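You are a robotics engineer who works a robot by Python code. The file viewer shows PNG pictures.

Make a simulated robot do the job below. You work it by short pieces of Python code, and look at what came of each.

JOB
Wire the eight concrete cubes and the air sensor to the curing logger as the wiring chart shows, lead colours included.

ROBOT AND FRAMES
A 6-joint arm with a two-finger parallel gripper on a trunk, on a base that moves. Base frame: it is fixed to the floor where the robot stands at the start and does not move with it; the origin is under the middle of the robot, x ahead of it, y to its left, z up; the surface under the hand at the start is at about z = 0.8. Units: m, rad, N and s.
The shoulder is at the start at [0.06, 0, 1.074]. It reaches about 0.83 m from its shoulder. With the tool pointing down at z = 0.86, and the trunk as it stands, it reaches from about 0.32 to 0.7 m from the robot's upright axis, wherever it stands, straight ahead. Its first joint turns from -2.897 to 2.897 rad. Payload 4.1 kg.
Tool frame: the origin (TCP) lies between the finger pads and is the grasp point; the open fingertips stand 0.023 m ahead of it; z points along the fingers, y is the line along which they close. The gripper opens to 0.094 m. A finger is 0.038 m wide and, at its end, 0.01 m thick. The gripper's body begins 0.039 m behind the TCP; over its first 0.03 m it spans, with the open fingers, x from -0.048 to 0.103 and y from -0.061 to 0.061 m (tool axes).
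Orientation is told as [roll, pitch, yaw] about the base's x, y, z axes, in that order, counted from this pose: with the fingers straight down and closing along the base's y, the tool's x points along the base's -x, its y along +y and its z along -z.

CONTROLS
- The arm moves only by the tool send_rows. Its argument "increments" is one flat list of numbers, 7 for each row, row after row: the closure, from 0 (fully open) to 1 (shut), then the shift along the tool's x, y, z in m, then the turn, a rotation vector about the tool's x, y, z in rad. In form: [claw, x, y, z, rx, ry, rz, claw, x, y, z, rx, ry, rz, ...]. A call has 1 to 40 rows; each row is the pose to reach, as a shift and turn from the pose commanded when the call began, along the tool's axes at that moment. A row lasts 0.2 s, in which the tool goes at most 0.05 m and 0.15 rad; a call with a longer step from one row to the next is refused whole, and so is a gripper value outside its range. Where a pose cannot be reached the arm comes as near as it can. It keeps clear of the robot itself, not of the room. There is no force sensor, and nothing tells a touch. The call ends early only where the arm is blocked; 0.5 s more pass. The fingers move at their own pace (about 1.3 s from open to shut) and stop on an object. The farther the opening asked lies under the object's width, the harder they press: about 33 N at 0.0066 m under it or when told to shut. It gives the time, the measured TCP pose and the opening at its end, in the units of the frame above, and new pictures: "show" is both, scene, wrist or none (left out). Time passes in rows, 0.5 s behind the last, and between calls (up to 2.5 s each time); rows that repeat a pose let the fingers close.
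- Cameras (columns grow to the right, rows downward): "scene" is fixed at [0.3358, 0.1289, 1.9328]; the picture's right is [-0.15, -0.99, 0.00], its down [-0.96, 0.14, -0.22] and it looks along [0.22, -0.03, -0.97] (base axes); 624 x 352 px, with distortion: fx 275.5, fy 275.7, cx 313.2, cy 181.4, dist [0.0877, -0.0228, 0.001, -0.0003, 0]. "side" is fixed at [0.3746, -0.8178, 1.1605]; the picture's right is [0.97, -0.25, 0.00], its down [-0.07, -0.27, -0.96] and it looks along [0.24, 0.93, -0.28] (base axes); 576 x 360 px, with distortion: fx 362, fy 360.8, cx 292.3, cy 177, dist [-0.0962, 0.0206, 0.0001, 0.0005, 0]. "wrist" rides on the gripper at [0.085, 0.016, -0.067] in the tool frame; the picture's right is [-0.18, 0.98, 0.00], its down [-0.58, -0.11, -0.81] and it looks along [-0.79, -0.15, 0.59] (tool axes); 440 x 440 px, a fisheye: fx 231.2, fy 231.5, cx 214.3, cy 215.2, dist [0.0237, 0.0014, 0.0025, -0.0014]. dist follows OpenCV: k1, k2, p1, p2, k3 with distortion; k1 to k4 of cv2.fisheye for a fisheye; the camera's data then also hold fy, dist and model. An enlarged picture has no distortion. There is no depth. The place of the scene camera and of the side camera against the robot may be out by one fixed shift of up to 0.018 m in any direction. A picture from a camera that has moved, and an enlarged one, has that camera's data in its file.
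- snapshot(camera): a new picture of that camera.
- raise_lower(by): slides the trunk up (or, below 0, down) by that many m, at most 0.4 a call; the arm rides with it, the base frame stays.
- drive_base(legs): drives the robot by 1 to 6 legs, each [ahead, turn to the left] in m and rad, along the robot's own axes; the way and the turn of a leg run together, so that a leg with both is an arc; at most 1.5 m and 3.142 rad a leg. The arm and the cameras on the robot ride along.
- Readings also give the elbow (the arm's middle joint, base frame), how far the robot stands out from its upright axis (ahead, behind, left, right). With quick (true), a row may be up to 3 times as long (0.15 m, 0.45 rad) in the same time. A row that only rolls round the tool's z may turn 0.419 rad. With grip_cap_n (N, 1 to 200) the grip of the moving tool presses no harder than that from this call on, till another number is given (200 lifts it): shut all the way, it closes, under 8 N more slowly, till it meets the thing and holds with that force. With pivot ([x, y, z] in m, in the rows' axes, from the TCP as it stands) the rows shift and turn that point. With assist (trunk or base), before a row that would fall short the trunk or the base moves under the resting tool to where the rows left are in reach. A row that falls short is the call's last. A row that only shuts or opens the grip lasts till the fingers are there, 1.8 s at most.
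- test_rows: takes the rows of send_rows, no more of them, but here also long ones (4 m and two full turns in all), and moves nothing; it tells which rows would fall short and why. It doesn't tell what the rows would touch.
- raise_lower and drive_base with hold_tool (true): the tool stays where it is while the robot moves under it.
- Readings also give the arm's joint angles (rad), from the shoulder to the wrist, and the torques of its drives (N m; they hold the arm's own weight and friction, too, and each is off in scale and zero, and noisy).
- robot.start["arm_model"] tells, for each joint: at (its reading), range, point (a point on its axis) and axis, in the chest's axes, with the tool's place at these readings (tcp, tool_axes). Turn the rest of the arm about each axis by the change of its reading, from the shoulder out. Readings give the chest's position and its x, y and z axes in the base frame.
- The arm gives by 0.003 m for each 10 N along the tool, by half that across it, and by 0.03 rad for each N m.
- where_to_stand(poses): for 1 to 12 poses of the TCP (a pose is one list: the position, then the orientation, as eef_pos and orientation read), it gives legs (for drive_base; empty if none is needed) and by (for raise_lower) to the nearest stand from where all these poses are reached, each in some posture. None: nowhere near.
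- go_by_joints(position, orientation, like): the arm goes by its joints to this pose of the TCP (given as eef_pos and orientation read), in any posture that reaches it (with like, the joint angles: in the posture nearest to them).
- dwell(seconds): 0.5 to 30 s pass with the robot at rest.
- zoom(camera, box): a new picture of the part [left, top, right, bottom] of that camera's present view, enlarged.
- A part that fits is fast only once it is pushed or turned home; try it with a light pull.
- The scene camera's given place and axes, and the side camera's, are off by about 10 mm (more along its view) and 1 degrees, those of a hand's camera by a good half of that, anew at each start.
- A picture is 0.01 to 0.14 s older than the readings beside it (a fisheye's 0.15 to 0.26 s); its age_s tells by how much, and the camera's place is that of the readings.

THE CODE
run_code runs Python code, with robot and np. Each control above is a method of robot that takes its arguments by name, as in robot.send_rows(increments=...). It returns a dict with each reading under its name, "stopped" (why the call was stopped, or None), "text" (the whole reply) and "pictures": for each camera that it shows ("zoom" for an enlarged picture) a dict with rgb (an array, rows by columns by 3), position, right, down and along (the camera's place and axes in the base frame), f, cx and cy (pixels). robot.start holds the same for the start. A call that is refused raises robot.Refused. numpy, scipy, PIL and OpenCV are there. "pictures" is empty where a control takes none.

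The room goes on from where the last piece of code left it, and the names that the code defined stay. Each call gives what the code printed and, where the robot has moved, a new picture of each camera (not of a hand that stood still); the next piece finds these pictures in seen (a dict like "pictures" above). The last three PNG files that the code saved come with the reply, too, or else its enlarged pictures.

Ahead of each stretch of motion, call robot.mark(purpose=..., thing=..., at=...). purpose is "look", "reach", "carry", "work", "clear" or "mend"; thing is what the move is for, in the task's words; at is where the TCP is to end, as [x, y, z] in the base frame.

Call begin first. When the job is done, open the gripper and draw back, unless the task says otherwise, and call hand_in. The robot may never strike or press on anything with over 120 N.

Request:
begin()

```text
The code runs in /workdir/runs/start0.
clock: 0.0
eef_pos: [0.365, -0.2131, 1.0957]
orientation: [0.0, 0.002, -0.001]
opening: 0.094
joint angles: [0.606, 0.051, 0.0, 1.962, 0.0, 1.129, -0.606]
joint torques: [0.15, -9.63, 0.35, -7.73, -0.08, 0.04, -0.1]
elbow: [0.1032, -0.0293, 1.3824]
trunk travel left (down, up): [-0.504, 0.086]
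robot x, y, heading: [-0.0042, 0.0012, 0.001]
stands out: [0.419, 0.255, 0.276, 0.273]
chest position: [0.001, 0.0006, 1.0739]
chest axes: [[1.0, 0.0, 0.0], [0.0, 1.0, 0.0], [0.0, 0.0, 1.0]]
at 0 s; pictures: scene, wrist, side
```

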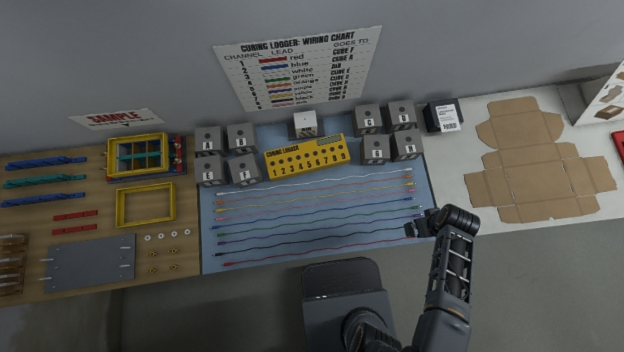

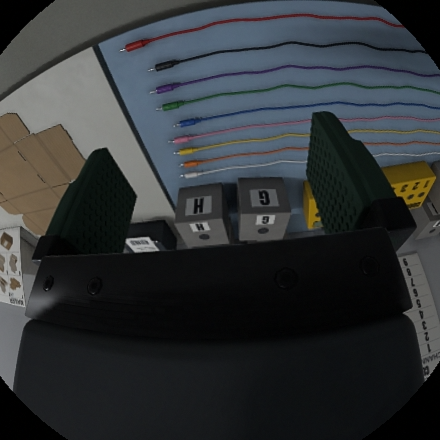

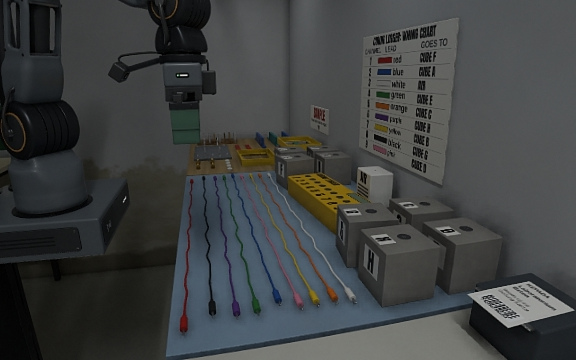

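```python
import numpy as np, cv2, json
from PIL import Image
print(robot.start.keys())
print(robot.start['arm_model'])
for k,v in robot.start['pictures'].items():
    print(k,{a:b for a,b in v.items() if a!='rgb'})
def save(p,name):
    Image.fromarray(p['rgb'] if isinstance(p,dict) else p).save(name)
z1=robot.zoom(camera='scene',box=[205,15,390,120])
print({a:b for a,b in z1['pictures']['zoom'].items() if a!='rgb'}, z1['pictures']['zoom']['rgb'].shape)
save(z1['pictures']['zoom'],'a.png')
z2=robot.zoom(camera='side',box=[345,10,475,190]);save(z2['pictures']['zoom'],'b.png')
z3=robot.zoom(camera='scene',box=[185,90,440,280]);save(z3['pictures']['zoom'],'c.png')
```

```text
dict_keys(['stopped', 'text', 'clock', 'eef_pos', 'orientation', 'opening', 'joint angles', 'joint torques', 'elbow', 'trunk travel left (down, up)', 'robot x, y, heading', 'stands out', 'chest position', 'chest axes', 'pictures', 'arm_model'])
{'at': [0.6065, 0.05061, 0.0, 1.96123, 0.0, 1.12958, -0.6065], 'range': [[-2.86234, 2.86234], [-1.46608, 2.05949], [0.0, 0.0], [0.03491, 2.56563], [-2.86234, 2.86234], [-2.00713, 2.00713], [-3.00197, 3.00197]], 'point': [[0.06, 0.0, -0.1608], [0.06, 0.0, 0.0001], [0.0639, -0.0027, 0.0936], [0.1028, -0.0297, 0.31], [0.1956, -0.094, 0.2967], [0.3657, -0.2121, 0.1989], [0.3657, -0.2121, 0.1289]], 'axis': [[0.0, 0.0, -1.0], [0.57, 0.8217, 0.0], [0.0, 0.0, 0.0], [0.57, 0.8217, 0.0], [0.743, -0.5154, -0.427], [0.5699, 0.8217, -0.0001], [0.0, -0.0001, -1.0]], 'slides': [False, False, False, False, False, False, False], 'tcp': [0.3657, -0.2121, 0.0219], 'tool_axes': [[-1.0, 0.0, 0.0], [0.0, 1.0, -0.0001], [0.0, -0.0001, -1.0]]}
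scene {'position': array([0.3358, 0.1289, 1.9328]), 'right': array([-0.1471, -0.9891,  0.    ]), 'down': array([-0.9638,  0.1433, -0.2248]), 'along': array([ 0.2223, -0.0331, -0.9744]), 'f': 275.5, 'cx': 313.2, 'cy': 181.4, 'fy': 275.7, 'dist': array([ 0.0877, -0.0228,  0.001 , -0.0003,  0.    ]), 'model': 'radial', 'age_s': 0.053}
wrist {'position': array([ 0.2794, -0.1967,  1.1614]), 'right': array([ 0.1837,  0.983 , -0.0016]), 'down': array([ 0.5815, -0.1074,  0.8064]), 'along': array([ 0.7926, -0.1491, -0.5913]), 'f': 231.2, 'cx': 214.3, 'cy': 215.2, 'fy': 231.5, 'dist': array([ 0.0237,  0.0014,  0.0025, -0.0014]), 'model': 'fisheye', 'age_s': 0.203}
side {'position': array([ 0.3746, -0.8178,  1.1605]), 'right': array([ 0.9691, -0.2468,  0.    ]), 'down': array([-0.0691, -0.2713, -0.96  ]), 'along': array([ 0.2369,  0.9303, -0.28  ]), 'f': 362.0, 'cx': 292.3, 'cy': 177.0, 'fy': 360.8, 'dist': array([-0.0962,  0.0206,  0.0001,  0.0005,  0.    ]), 'model': 'radial', 'age_s': 0.023}
{'position': array([0.3358, 0.1289, 1.9328]), 'right': array([-0.1471, -0.9891,  0.    ]), 'down': array([-0.9638,  0.1433, -0.2248]), 'along': array([ 0.2223, -0.0331, -0.9744]), 'f': 941.8, 'cx': 363.8, 'cy': 555.4, 'age_s': 0.053} (350, 624, 3)
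at 0 s; pictures: a.png, b.png, c.png
```

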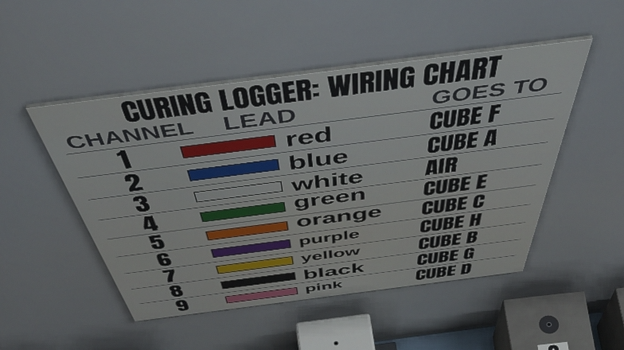

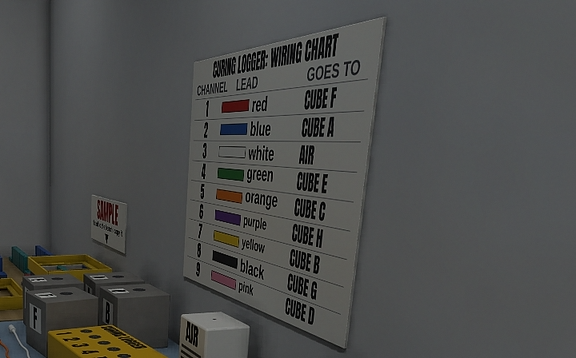

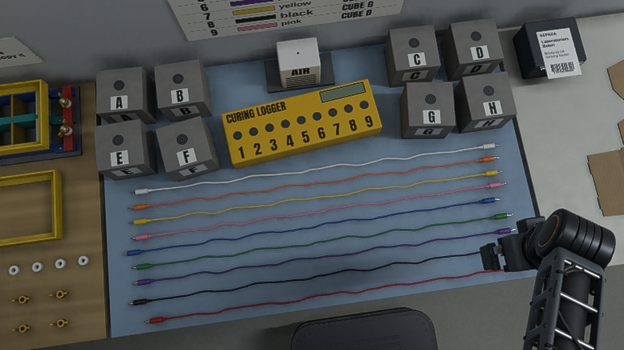

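```python
def zoom(cam,box,name=None):
    p=robot.zoom(camera=cam,box=box)['pictures']['zoom']
    if name: save(p,name)
    return p
zL=zoom('scene',[200,185,290,275],'a.png')
zR=zoom('scene',[360,160,440,240],'b.png')
zS=zoom('side',[170,265,370,345],'c.png')
print(zL['rgb'].shape,zS['rgb'].shape)
```

```text
(350, 624, 3) (358, 576, 3)
at 0 s; pictures: a.png, b.png, c.png
```

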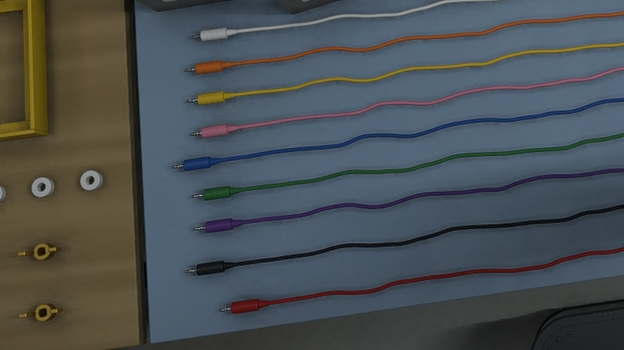

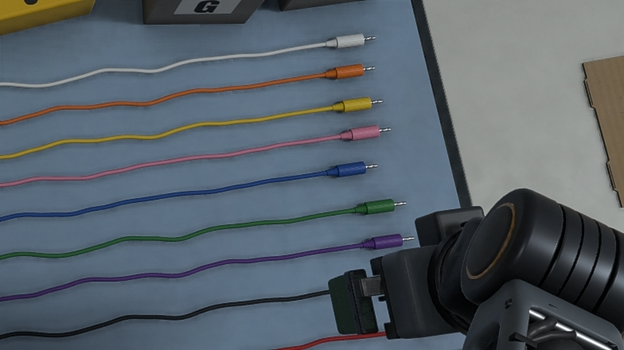

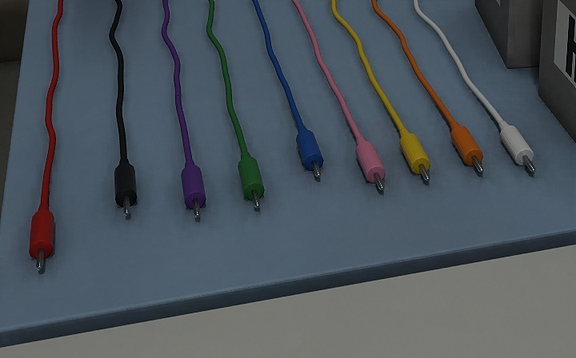

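```python
zA=zoom('scene',[255,100,355,185],'a.png')
zB=zoom('side',[265,135,405,245],'b.png')
zC=zoom('side',[325,185,515,315],'c.png')
```

```text
at 0 s; pictures: a.png, b.png, c.png
```

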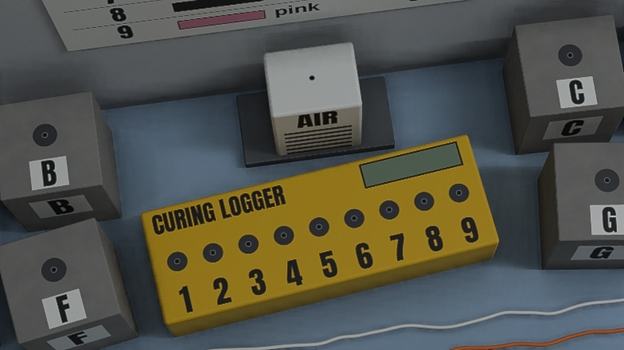

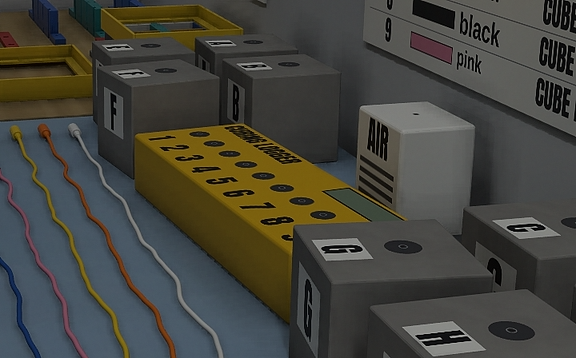

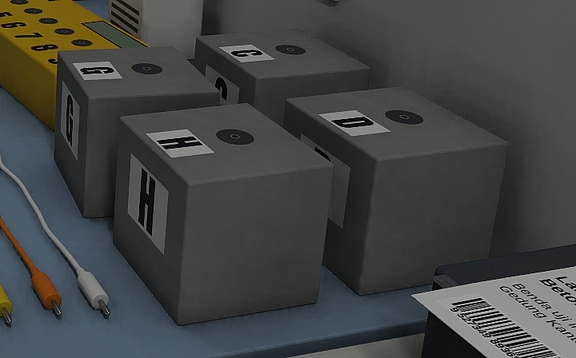

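```python
zF=zoom('side',[100,40,260,150],'a.png')
zW=zoom('wrist',[110,25,230,145],'b.png')
zP=zoom('scene',[200,188,260,230],'c.png')
print(zW['rgb'].shape,{a:b for a,b in zW.items() if a!='rgb'})
print(zP['rgb'].shape,{a:b for a,b in zP.items() if a!='rgb'})
```

```text
(440, 440, 3) {'position': array([ 0.2794, -0.1967,  1.1614]), 'right': array([ 0.1837,  0.983 , -0.0016]), 'down': array([ 0.5815, -0.1074,  0.8064]), 'along': array([ 0.7926, -0.1491, -0.5913]), 'f': 528.4, 'cx': 363.0, 'cy': 604.8, 'age_s': 0.203}
(350, 624, 3) {'position': array([0.3358, 0.1289, 1.9328]), 'right': array([-0.1471, -0.9891,  0.    ]), 'down': array([-0.9638,  0.1433, -0.2248]), 'along': array([ 0.2223, -0.0331, -0.9744]), 'f': 2308.8, 'cx': 1001.2, 'cy': -54.1, 'age_s': 0.053}
at 0 s; pictures: a.png, b.png, c.png
```

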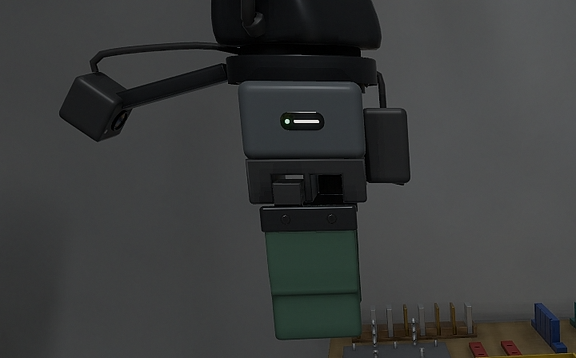

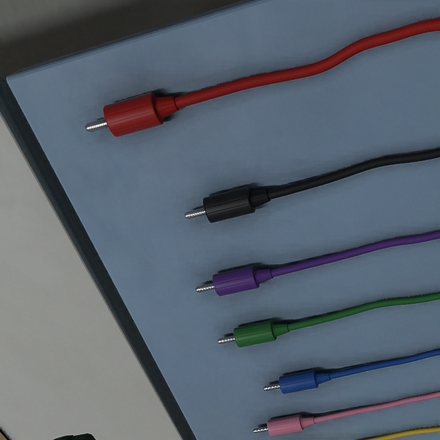

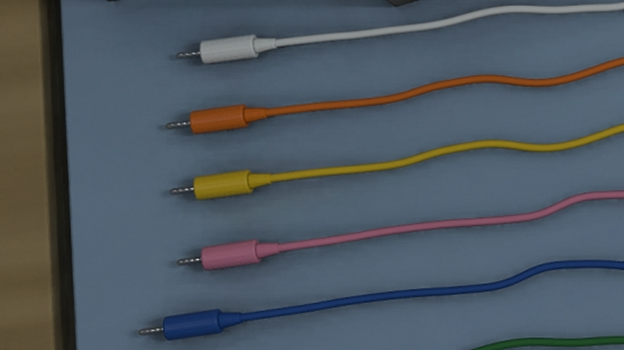

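```python
src='''
import numpy as np, cv2
from PIL import Image, ImageDraw
from scipy.spatial.transform import Rotation as Rot
from scipy.optimize import least_squares
R0=np.diag([-1.,1,-1])
def R_of(o): return Rot.from_euler('xyz',o).as_matrix()@R0
def o_of(R): return Rot.from_matrix(R@R0.T).as_euler('xyz')
def unit(v): 
    v=np.array(v,float); return v/np.linalg.norm(v)
def camR(p):
    M=np.array([p['right'],p['down'],p['along']],float).T
    u,s,vt=np.linalg.svd(M); return u@vt
def norm_ray(p,uv):
    uv=np.atleast_2d(np.array(uv,float))
    K=np.array([[p['f'],0,p['cx']],[0,p.get('fy',p['f']),p['cy']],[0,0,1.]])
    m=p.get('model')
    if m=='radial': n=cv2.undistortPoints(uv[:,None,:],K,np.array(p['dist']))[:,0]
    elif m=='fisheye':
        xy=(uv-[p['cx'],p['cy']])/[p['f'],p['fy']]; td=np.linalg.norm(xy,axis=1)+1e-12; t=td.copy(); k=p['dist']
        for _ in range(20): t=td/(1+k[0]*t**2+k[1]*t**4+k[2]*t**6+k[3]*t**8)
        return np.c_[xy/td[:,None]*np.sin(t)[:,None],np.cos(t)]
    else: n=(uv-[p['cx'],p['cy']])/p['f']
    r=np.c_[n,np.ones(len(n))]; return r/np.linalg.norm(r,axis=1)[:,None]
def pix(p,c):
    c=np.atleast_2d(c); m=p.get('model')
    K=np.array([[p['f'],0,p['cx']],[0,p.get('fy',p['f']),p['cy']],[0,0,1.]])
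    if m=='radial': return cv2.projectPoints(c.astype(float),np.zeros(3),np.zeros(3),K,np.array(p['dist']))[0][:,0]
    if m=='fisheye':
        r=np.linalg.norm(c[:,:2],axis=1)+1e-12; t=np.arctan2(r,c[:,2]); k=p['dist']
        td=t*(1+k[0]*t**2+k[1]*t**4+k[2]*t**6+k[3]*t**8)
        return c[:,:2]/r[:,None]*td[:,None]*[p['f'],p['fy']]+[p['cx'],p['cy']]
    return c[:,:2]/c[:,2:]*p['f']+[p['cx'],p['cy']]
'''
open('lib0.py','w').write(src); exec(src)
def mosaic(cam,x0,y0,x1,y1,F,bw,bh):
    """stitch zooms into one pinhole picture with focal F"""
    tiles=[]
    for y in np.arange(y0,y1-bh*0.15,bh*0.85):
        for x in np.arange(x0,x1-bw*0.15,bw*0.85):
            xx=min(x,x1-bw); yy=min(y,y1-bh)
            tiles.append(robot.zoom(camera=cam,box=[int(xx),int(yy),int(xx+bw),int(yy+bh)])['pictures']['zoom'])
    ext=[]
    for t in tiles:
        h,w=t['rgb'].shape[:2]
        ext.append([(0-t['cx'])/t['f'],(0-t['cy'])/t['f'],(w-1-t['cx'])/t['f'],(h-1-t['cy'])/t['f']])
    ext=np.array(ext); u0,v0=ext[:,0].min(),ext[:,1].min(); u1,v1=ext[:,2].max(),ext[:,3].max()
    W=int((u1-u0)*F);H=int((v1-v0)*F); acc=np.zeros((H,W,3),np.float32); ws=np.zeros((H,W),np.float32)
    cx,cy=-u0*F,-v0*F
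    for t in tiles:
        h,w=t['rgb'].shape[:2]; s=F/t['f']
        M=np.array([[s,0,cx-s*t['cx']],[0,s,cy-s*t['cy']]])
        wt=np.minimum(np.minimum(np.arange(h),np.arange(h)[::-1])[:,None],np.minimum(np.arange(w),np.arange(w)[::-1])[None,:]).astype(np.float32)
        wt=np.maximum(wt-2,0)
        a=cv2.warpAffine(t['rgb'].astype(np.float32),M,(W,H),flags=cv2.INTER_CUBIC); b=cv2.warpAffine(wt,M,(W,H))
        acc+=a*b[...,None]; ws+=b
    out={k:tiles[0][k] for k in ('position','right','down','along')}
    out.update(rgb=np.clip(acc/np.maximum(ws,1e-6)[...,None],0,255).astype(np.uint8),f=F,cx=cx,cy=cy,cam=cam)
    return out
import time; t=time.time()
MS=mosaic('scene',185,90,445,280,1650.,104,58)
MD=mosaic('side',160,135,515,360,2100.,96,60)
print(time.time()-t,MS['rgb'].shape,MD['rgb'].shape,MS['cx'],MS['cy'],MD['cx'],MD['cy'])
def bright(a,g=0.7): return (255*(a/255.)**g).astype(np.uint8)
save(bright(MS['rgb']),'a.png');save(bright(MD['rgb']),'b.png')
```

```text
35.940311670303345 (1129, 1535, 3) (1386, 2191, 3) 757.7206543232068 544.6997530566765 812.1917808219177 258.12370523823614
at 0 s; pictures: a.png
```

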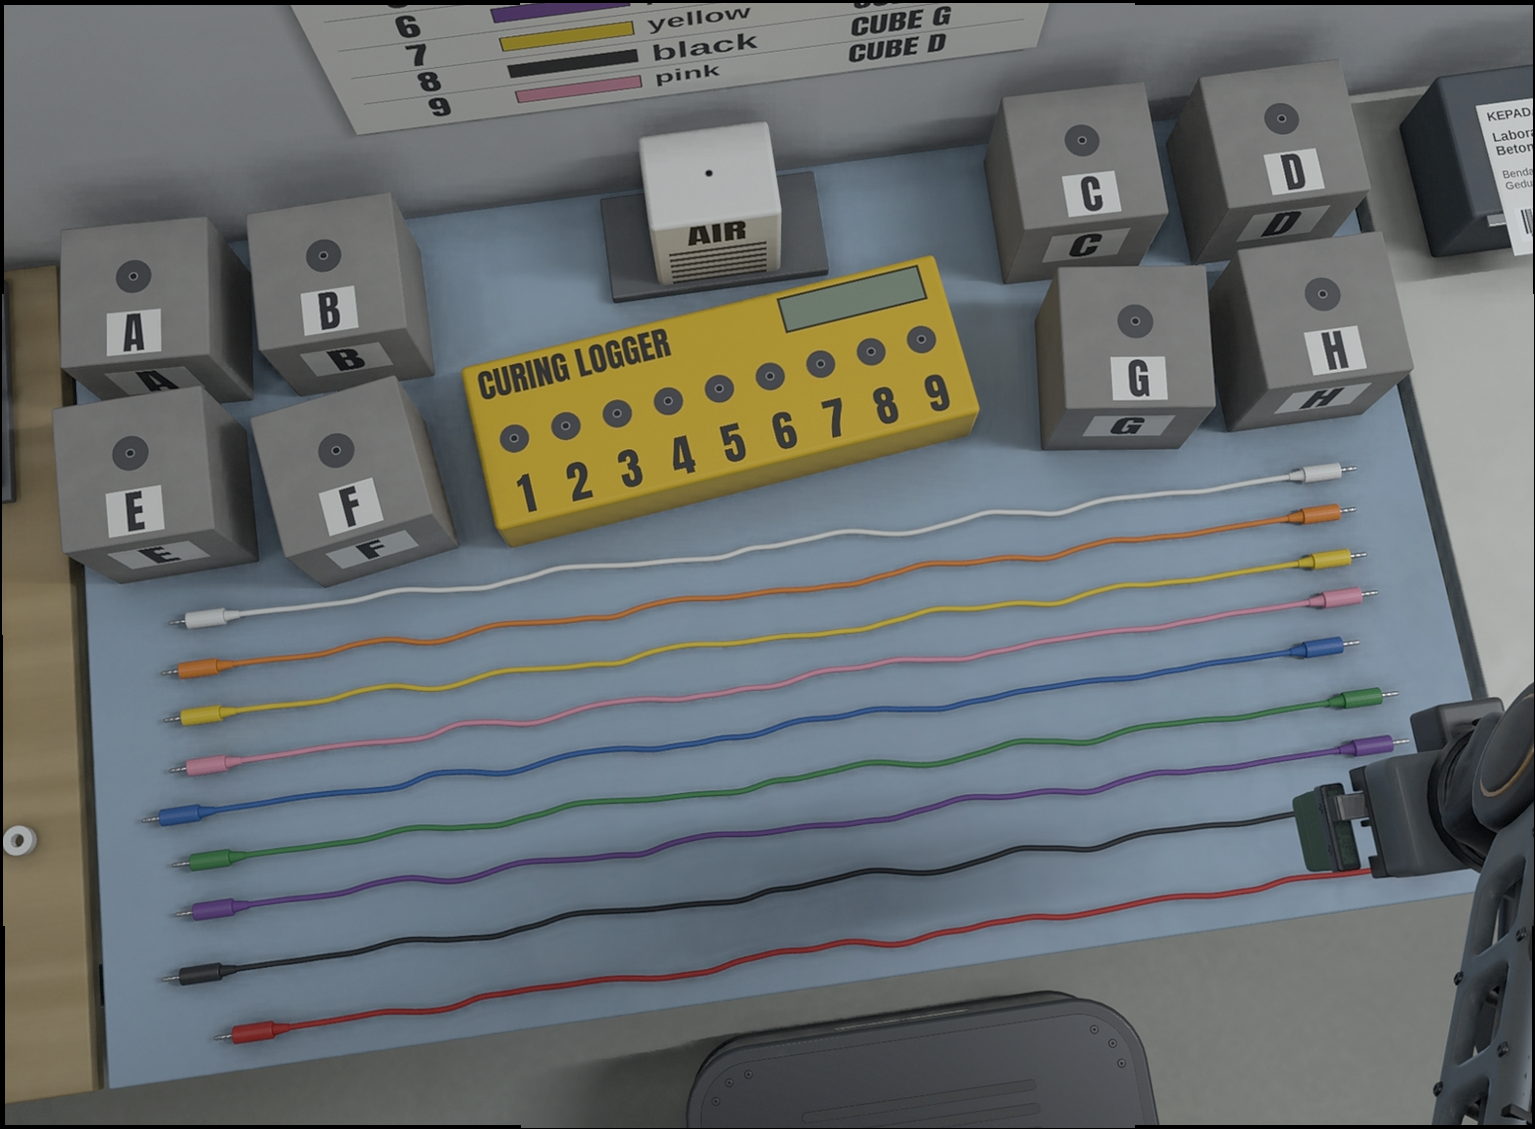

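View /workdir/runs/start0/b.png

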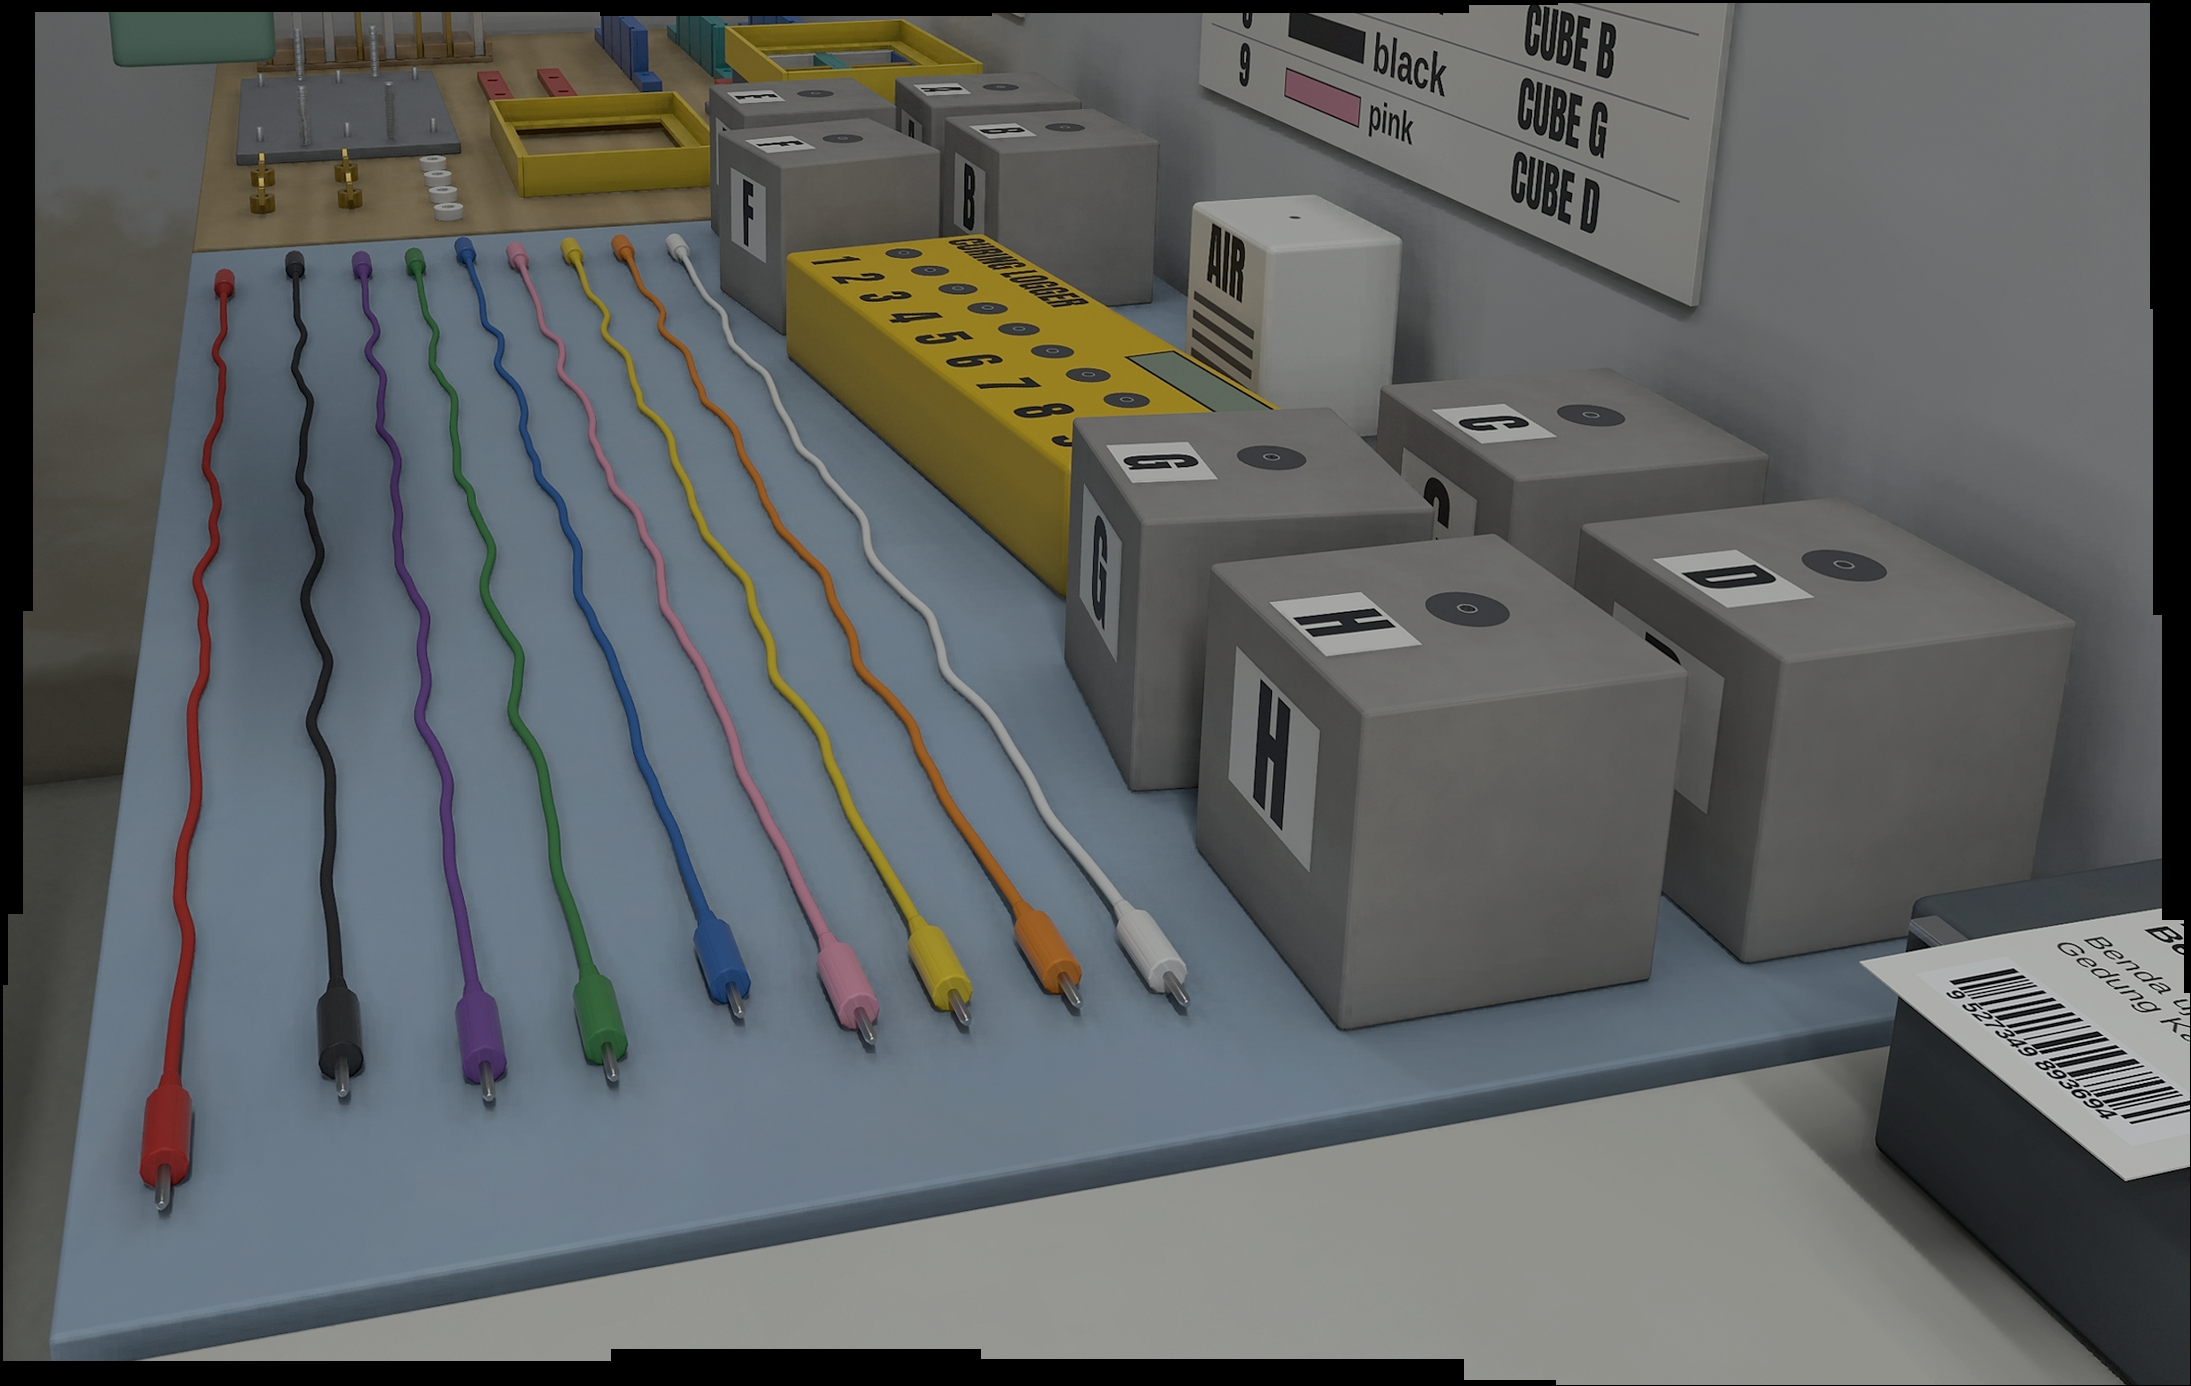

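```python
import pickle
sS={'A':(133,276),'B':(323,255),'C':(1082,140),'D':(1282,118),'E':(130,453),'F':(336,450),'G':(1135,321),'H':(1322,293),'AIR':(709,173),
'1':(514,438),'2':(565,425),'3':(617,413),'4':(668,401),'5':(719,388),'6':(770,376),'7':(820,363),'8':(871,351),'9':(921,339)}
sD={'A':(1001,87),'B':(1065,127),'C':(1591,415),'D':(1844,565),'E':(816,93),'F':(843,138),'G':(1271,457),'H':(1467,608),'AIR':(1294,217),
'1':(904,253),'2':(930,270),'3':(958,288),'4':(987,308),'5':(1019,329),'6':(1052,351),'7':(1088,375),'8':(1126,400)}
def disc(img,uv,rx,ry):
    g=img.astype(np.float32)[...,:2].mean(2); u,v=int(round(uv[0])),int(round(uv[1]))
    X,Y=int(rx*1.35)+2,int(ry*1.35)+2
    P=g[v-Y:v+Y+1,u-X:u+X+1]; yy,xx=np.mgrid[-Y:Y+1,-X:X+1]; r=np.hypot(xx/rx,yy/ry)
    ins=np.median(P[(r>0.4)&(r<0.75)]) if rx>8 else P.min(); out=np.median(P[(r>1.15)&(r<1.4)])
    w=np.clip((out-P)/(out-ins),0,1); w=np.clip((w-0.25)/0.5,0,1); w[r<0.6]=1; w[r>1.3]=0
    return np.array([u+(w*xx).sum()/w.sum(),v+(w*yy).sum()/w.sum()])
rD={'A':(18,4),'B':(20,5),'C':(35,11),'D':(43,16),'E':(18,4),'F':(20,5),'G':(35,12),'H':(43,18),'AIR':(6,2.5),'1':(18,5.5),'2':(19,5.5),'3':(19,6),'4':(20,6),'5':(21,6.5),'6':(21,7),'7':(22,7.5),'8':(23,8)}
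sS2={k:disc(MS['rgb'],v,*((4.5,4.5) if k=='AIR' else (17.5,16.5) if k.isalpha() else (14.5,14))) for k,v in sS.items()}
sD2={k:disc(MD['rgb'],v,*rD[k]) for k,v in sD.items()}
for k in sS: print(k,sS2[k].round(1),sD2.get(k,np.zeros(2)).round(1))
zw1=zoom('wrist',[105,35,215,145],'a.png')
zw2=zoom('wrist',[160,140,300,260],'b.png')
zw3=zoom('wrist',[290,100,440,250],'c.png')
```

```text
A [133.1 276. ] [1000.4   86.8]
B [323.1 255.2] [1064.6  127. ]
C [1081.6  140. ] [1590.6  415. ]
D [1281.2  118.3] [1843.8  565.2]
E [129.9 452.8] [815.   93.2]
F [335.8 450.1] [842.4 138.2]
G [1134.9  320.8] [1271.2  457.4]
H [1322.1  293.8] [1467.1  609. ]
AIR [708.5 172.8] [1294.4  217.1]
1 [513.9 438. ] [903.3 253. ]
2 [565.4 425.6] [929.6 270.4]
3 [616.8 413.2] [957.5 288.6]
4 [668.  400.7] [987.  307.9]
5 [718.9 388.3] [1018.5  328.9]
6 [769.8 375.9] [1052.   351.1]
7 [820.2 363.7] [1087.8  374.6]
8 [870.7 351.3] [1126.2  399.9]
9 [921.  339.1] [0. 0.]
at 0 s; pictures: a.png, b.png, c.png
```

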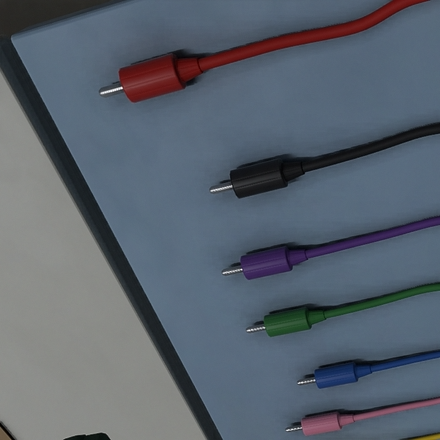

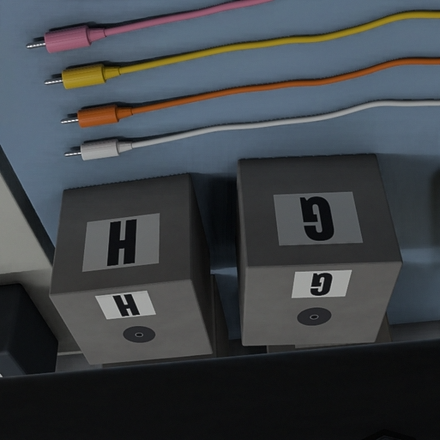

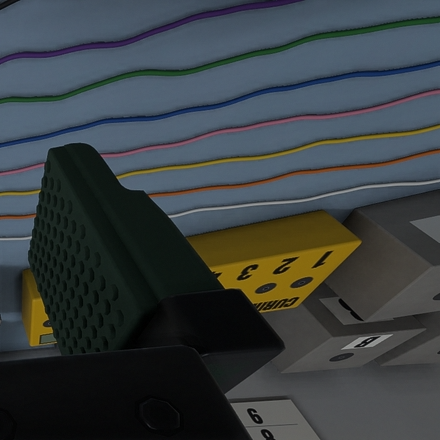

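```python
cols=['white','orange','yellow','pink','blue','green','purple','black','red']
tipS_L=dict(zip(cols,[(169,623),(161,673),(164,720),(169,771),(140,821),(171,865),(175,914),(162,979),(214,1037)]))
tipS_R=dict(zip(cols[:7],[(1357,468),(1355,509),(1366,554),(1378,593),(1359,642),(1398,693),(1409,741)]))
tipD_R=dict(zip(cols,[(1185,1004),(1078,1004),(966,1021),(871,1041),(740,1015),(613,1078),(489,1098),(344,1093),(162,1206)]))
S0=robot.start
Rt0=R_of(S0['orientation']); pt0=np.array(S0['eef_pos'])
w0=S0['pictures']['wrist']
print('cam in tool',Rt0.T@(w0['position']-pt0),Rt0.T@camR(w0))
OBS=[] # (cam, name, ray in cam, sigma, toolpose)
def add(cam,p,name,uv,sig=1.0,tool=None):
    r=norm_ray(p,uv)[0]; OBS.append(dict(cam=cam,name=name,r=r,s=sig/p['f'],P=np.array(p['position'],float),R=camR(p),tool=tool))
for k,v in sS2.items(): add('scene',MS,'s'+k,v,0.4)
for k,v in sD2.items(): add('side',MD,'s'+k,v,0.5)
for k,v in tipS_L.items(): add('scene',MS,'tL'+k,v,1.5)
for k,v in tipS_R.items(): add('scene',MS,'tR'+k,v,1.5)
for k,v in tipD_R.items(): add('side',MD,'tR'+k,v,2.5)
T0=(pt0,Rt0)
for k,v in dict(red=(99,92),black=(209,190),purple=(221,272),green=(246,330),blue=(297,381),pink=(286,430)).items(): add('wrist',zw1,'tR'+k,v,1.5,T0)
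for k,v in dict(pink=(26,46),yellow=(44,83),orange=(60,122),white=(64,154)).items(): add('wrist',zw2,'tR'+k,v,1.5,T0)
add('wrist',zw2,'sH',(139.5,334),0.8,T0);add('wrist',zw2,'sG',(314,316.5),0.8,T0)
add('wrist',zw3,'s1',(298.5,283),1,T0);add('wrist',zw3,'s2',(266,288.5),1,T0);add('wrist',zw3,'sB',(341.5,357),1.5,T0)
# corners
for n,a,b in [('Hfl',(1237,250),(1213,567)),('Hfr',(1382,233),(1685,670)),]: pass
add('scene',MS,'mat_fl',(109,1088),3); add('side',MD,'mat_fl',(192,253),3)
add('side',MD,'mat_fr',(51,1335),3); add('wrist',zw1,'mat_fr',(13,37),2,T0)
def campose(o,cal):
    c=cal[o['cam']]
    if o['cam']=='wrist':
        Rt=o['tool'][1]; return o['P']+Rt@c[:3], o['R']@Rot.from_rotvec(c[3:]).as_matrix()
    return o['P']+c[:3], o['R']@Rot.from_rotvec(c[3:]).as_matrix()
CAL={k:np.zeros(6) for k in ('scene','side','wrist')}
PT={}
def init_pt(n):
    os_=[o for o in OBS if o['name']==n]
    A=np.zeros((3,3));b=np.zeros(3)
    for o in os_:
        P,R=campose(o,CAL); d=R@o['r']; M=np.eye(3)-np.outer(d,d); A+=M;b+=M@P
    A[2,2]+=1e-3;b[2]+=1e-3*0.81
    return np.linalg.solve(A,b)
def BA(extra=None,verbose=True):
    names=sorted({o['name'] for o in OBS})
    x0=np.r_[CAL['scene'],CAL['side'],CAL['wrist'],np.concatenate([PT[n] if n in PT else init_pt(n) for n in names])]
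    idx={n:i for i,n in enumerate(names)}
    cam=np.array([['scene','side','wrist'].index(o['cam']) for o in OBS]); pi=np.array([idx[o['name']] for o in OBS])
    Ps=np.array([o['P'] for o in OBS]);Rs=np.array([o['R'] for o in OBS]);rs=np.array([o['r'] for o in OBS]);ss=np.array([o['s'] for o in OBS])
    Rts=np.array([o['tool'][1] if o['tool'] is not None else np.eye(3) for o in OBS])
    def obsres(x):
        C=x[:18].reshape(3,6); X=x[18:].reshape(-1,3); dR=Rot.from_rotvec(C[:,3:]).as_matrix()
        P=Ps+np.einsum('nij,nj->ni',Rts,C[cam,:3]); R=Rs@dR[cam]
        c=np.einsum('nji,nj->ni',R,X[pi]-P); c/=np.linalg.norm(c,axis=1)[:,None]
        return (c-rs)/ss[:,None]
    def f(x):
        C=x[:18].reshape(3,6); X=x[18:].reshape(-1,3); g=lambda n:X[idx[n]]
        r=[obsres(x).ravel(),C[0,:3]/0.012,C[1,:3]/0.012,(C[0,:3]-C[1,:3])/0.011,C[0,3:]/0.012,C[1,3:]/0.012,C[2,:3]/0.004,C[2,3:]/0.007]
        z=np.array([g('s'+k)[2] for k in 'ABCDEFGH']); r.append((z-z.mean())/0.0002)
        L=np.array([g('s%d'%i) for i in range(1,10)]); r.append((L[:,2]-L[:,2].mean())/0.0001)
        r.append((L[2:]-2*L[1:-1]+L[:-2]).ravel()/0.0001)
        z=np.array([g(n)[2] for n in names if n[:2] in('tL','tR')]); r.append((z-z.mean())/0.0005)
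        if extra: r.append(extra(g,C))
        return np.concatenate(r)
    s=least_squares(f,x0,x_scale=0.001,loss='soft_l1',f_scale=2.)
    for i,k in enumerate(['scene','side','wrist']): CAL[k]=s.x[6*i:6*i+6].copy()
    for n in names: PT[n]=s.x[18+3*idx[n]:21+3*idx[n]].copy()
    e=np.linalg.norm(obsres(s.x),axis=1)
    if verbose:
        print('cost',s.cost,'rms',np.sqrt((e**2).mean()))
        for o,ee in zip(OBS,e):
            if ee>2.5: print('  out',o['cam'],o['name'],round(ee,1))
        for k in CAL: print(k,(CAL[k][:3]*1000).round(1),np.degrees(CAL[k][3:]).round(2))
    return s
s=BA()
np.set_printoptions(precision=4,suppress=True,linewidth=160)
for n in PT: print(n,PT[n])
print(np.linalg.norm(PT['s9']-PT['s1'])/8)
```

```text
cam in tool [ 0.08574759  0.01631439 -0.06552864] [[-0.18273616 -0.57997515 -0.79387425]
 [ 0.98316123 -0.10679324 -0.14828757]
 [ 0.00122271 -0.80760388  0.58972407]]
cost 5.869275701587865 rms 0.29116521085861213
scene [ 0.9  0.7 10.4] [ 0.39 -0.28 -0.51]
side [ 0.8  5.1 10.5] [ 0.4  -0.38 -0.09]
wrist [ 0.2 -0.6  2.2] [ 0.03 -0.42  0.05]
mat_fl [0.2994 0.5714 0.7982]
mat_fr [ 0.3002 -0.3814  0.7974]
s1 [0.6903 0.2524 0.8586]
s2 [0.6944 0.2164 0.8586]
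s3 [0.6984 0.1803 0.8586]
s4 [0.7025 0.1443 0.8586]
s5 [0.7065 0.1083 0.8586]
s6 [0.7106 0.0722 0.8586]
s7 [0.7146 0.0362 0.8586]
s8 [0.7187 0.0002 0.8586]
s9 [ 0.7228 -0.0358  0.8586]
sA [0.8269 0.4916 0.899 ]
sAIR [0.8432 0.0959 0.9093]
sB [0.8241 0.3628 0.899 ]
sC [ 0.8369 -0.1628  0.899 ]
sD [ 0.8338 -0.3025  0.8991]
sE [0.702 0.5   0.899]
sF [0.6851 0.3652 0.899 ]
sG [ 0.7013 -0.174   0.899 ]
sH [ 0.7028 -0.3024  0.8991]
tLblack [0.365  0.5306 0.8043]
tLblue [0.4716 0.5398 0.8043]
tLgreen [0.4391 0.5205 0.8043]
tLorange [0.5719 0.5201 0.8043]
tLpink [0.5029 0.5183 0.8043]
tLpurple [0.4062 0.5196 0.8043]
tLred [0.3229 0.4985 0.8043]
tLwhite [0.6066 0.5126 0.8043]
tLyellow [0.5387 0.5198 0.8043]
tRblack [ 0.3687 -0.3197  0.8043]
tRblue [ 0.4781 -0.3116  0.8042]
tRgreen [ 0.4394 -0.3305  0.8043]
tRorange [ 0.5725 -0.3302  0.8043]
tRpink [ 0.511  -0.3321  0.8043]
tRpurple [ 0.406  -0.3307  0.8043]
tRred [ 0.3238 -0.3521  0.8043]
tRwhite [ 0.602  -0.3376  0.8043]
tRyellow [ 0.5392 -0.3303  0.8044]
0.03625116788834693
at 0 s; pictures: none, as the robot has not moved
```

```python
def cpose(p,cam,tool=None):
    return campose(dict(cam=cam,P=np.array(p['position'],float),R=camR(p),tool=tool),CAL)
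def ray(p,cam,uv,tool=None):
    P,R=cpose(p,cam,tool); return P,(R@norm_ray(p,uv).T).T
def on_plane(p,cam,uv,n,d,tool=None):
    P,D=ray(p,cam,uv,tool); n=np.array(n,float); t=(d-P@n)/(D@n); return np.squeeze(P+t[:,None]*D)
def on_z(p,cam,uv,z,tool=None): return on_plane(p,cam,uv,[0,0,1],z,tool)
def proj(p,cam,X,tool=None):
    P,R=cpose(p,cam,tool); return pix(p,(np.atleast_2d(X)-P)@R)
def planeview(p,cam,O,ex,ey,W,H,res,tool=None):
    """picture of the plane through O (centre), right=ex, down=ey, res m/px"""
    yy,xx=np.mgrid[0:H,0:W]; X=np.array(O)+((xx-W/2)*res)[...,None]*np.array(ex)+((yy-H/2)*res)[...,None]*np.array(ey)
    uv=proj(p,cam,X.reshape(-1,3),tool).reshape(H,W,2).astype(np.float32)
    return cv2.remap(p['rgb'],uv[...,0],uv[...,1],cv2.INTER_CUBIC)
def grid(im,res,step=0.01,lab=True):
    im=np.ascontiguousarray(im); H,W=im.shape[:2]; s=step/res; o=im.copy()
    for i in range(-int(W/2/s),int(W/2/s)+1):
        x=int(round(W/2+i*s)); cv2.line(o,(x,0),(x,H),(255,255,0) if i else (255,0,0),1)
        if lab: cv2.putText(im,str(int(round(i*step*1000))),(x+2,12),0,0.35,(255,255,255),1)
    for i in range(-int(H/2/s),int(H/2/s)+1):
        y=int(round(H/2+i*s)); cv2.line(o,(0,y),(W,y),(255,255,0) if i else (255,0,0),1)
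        if lab: cv2.putText(im,str(int(round(i*step*1000))),(2,y-2),0,0.35,(255,255,255),1)
    return cv2.addWeighted(im,0.75,o,0.25,0)
a=grid(bright(planeview(zP,'scene',PT['tLyellow']+[0,-0.025,0],[0,-1,0],[-1,0,0],800,400,0.0001)),0.0001,0.005)
b=grid(bright(planeview(zw1,'wrist',PT['tRred']+[0,0.025,0],[0,1,0],[1,0,0],800,400,0.0001,T0)),0.0001,0.005)
save(np.vstack([a,b]),'a.png')
MG=mosaic('side',95,0,235,150,2100.,96,60)
g=grid(bright(planeview(MG,'side',pt0+[0,-0.03,0.05],[1,0,0],[0,0,-1],900,900,0.0003),0.55),0.0003)
save(g,'b.png')
zG=zoom('scene',[395,195,490,255],'c.png')
```

```text
at 0 s; pictures: a.png, b.png, c.png
```

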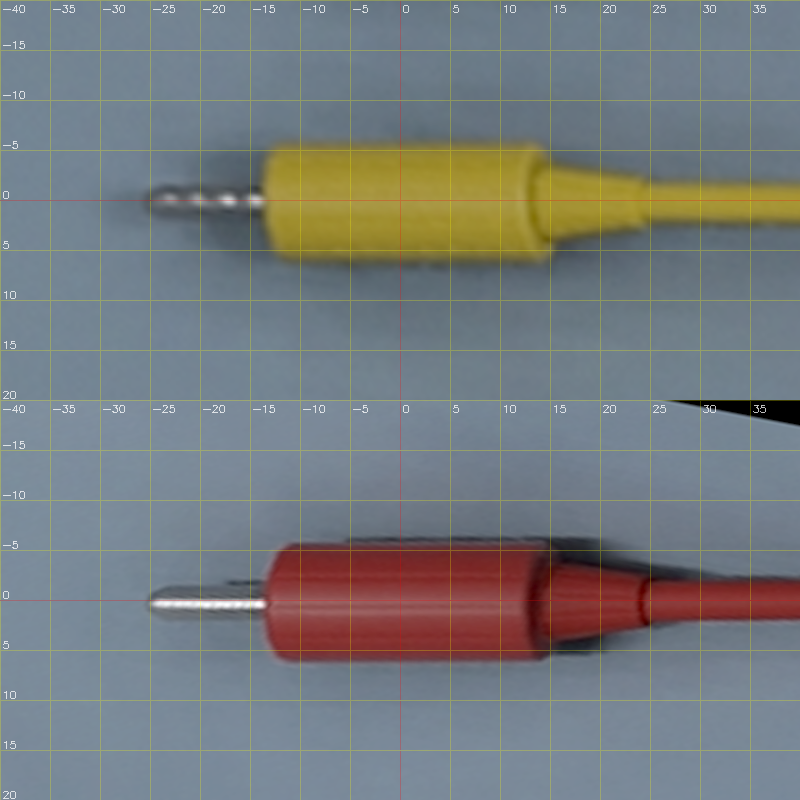

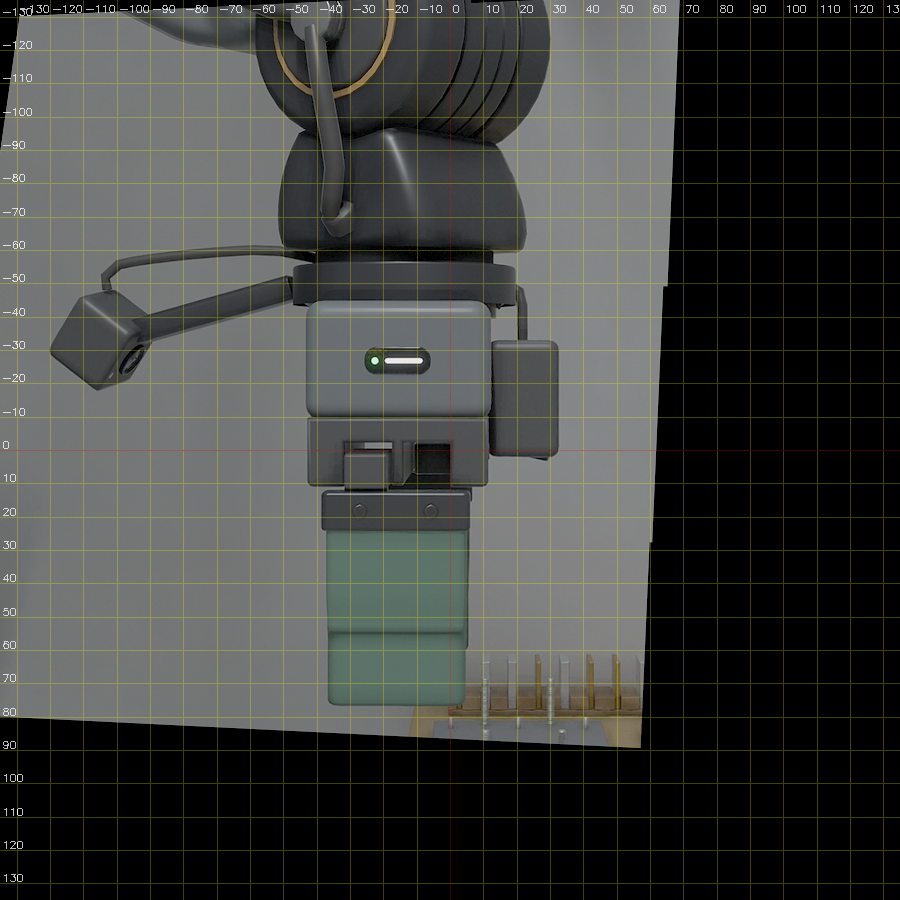

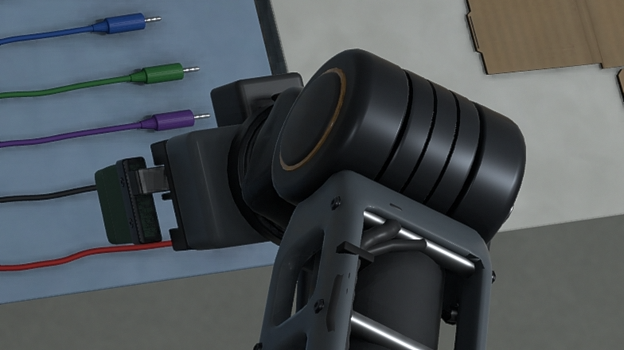

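```python
za=zoom('side',[0,120,240,360]); save(bright(za['rgb'],0.45),'a.png')
zb=zoom('scene',[230,235,450,352]); save(cv2.resize(bright(zb['rgb'],0.45),None,fx=1.6,fy=1.6),'b.png')
s0=S0['pictures']
save(np.vstack([cv2.resize(bright(s0['scene']['rgb'],0.5),(1248,704),interpolation=cv2.INTER_CUBIC),cv2.resize(bright(s0['side']['rgb'],0.5),(1248,780),interpolation=cv2.INTER_CUBIC)]),'c.png')
```

```text
at 0 s; pictures: a.png, b.png, c.png
```

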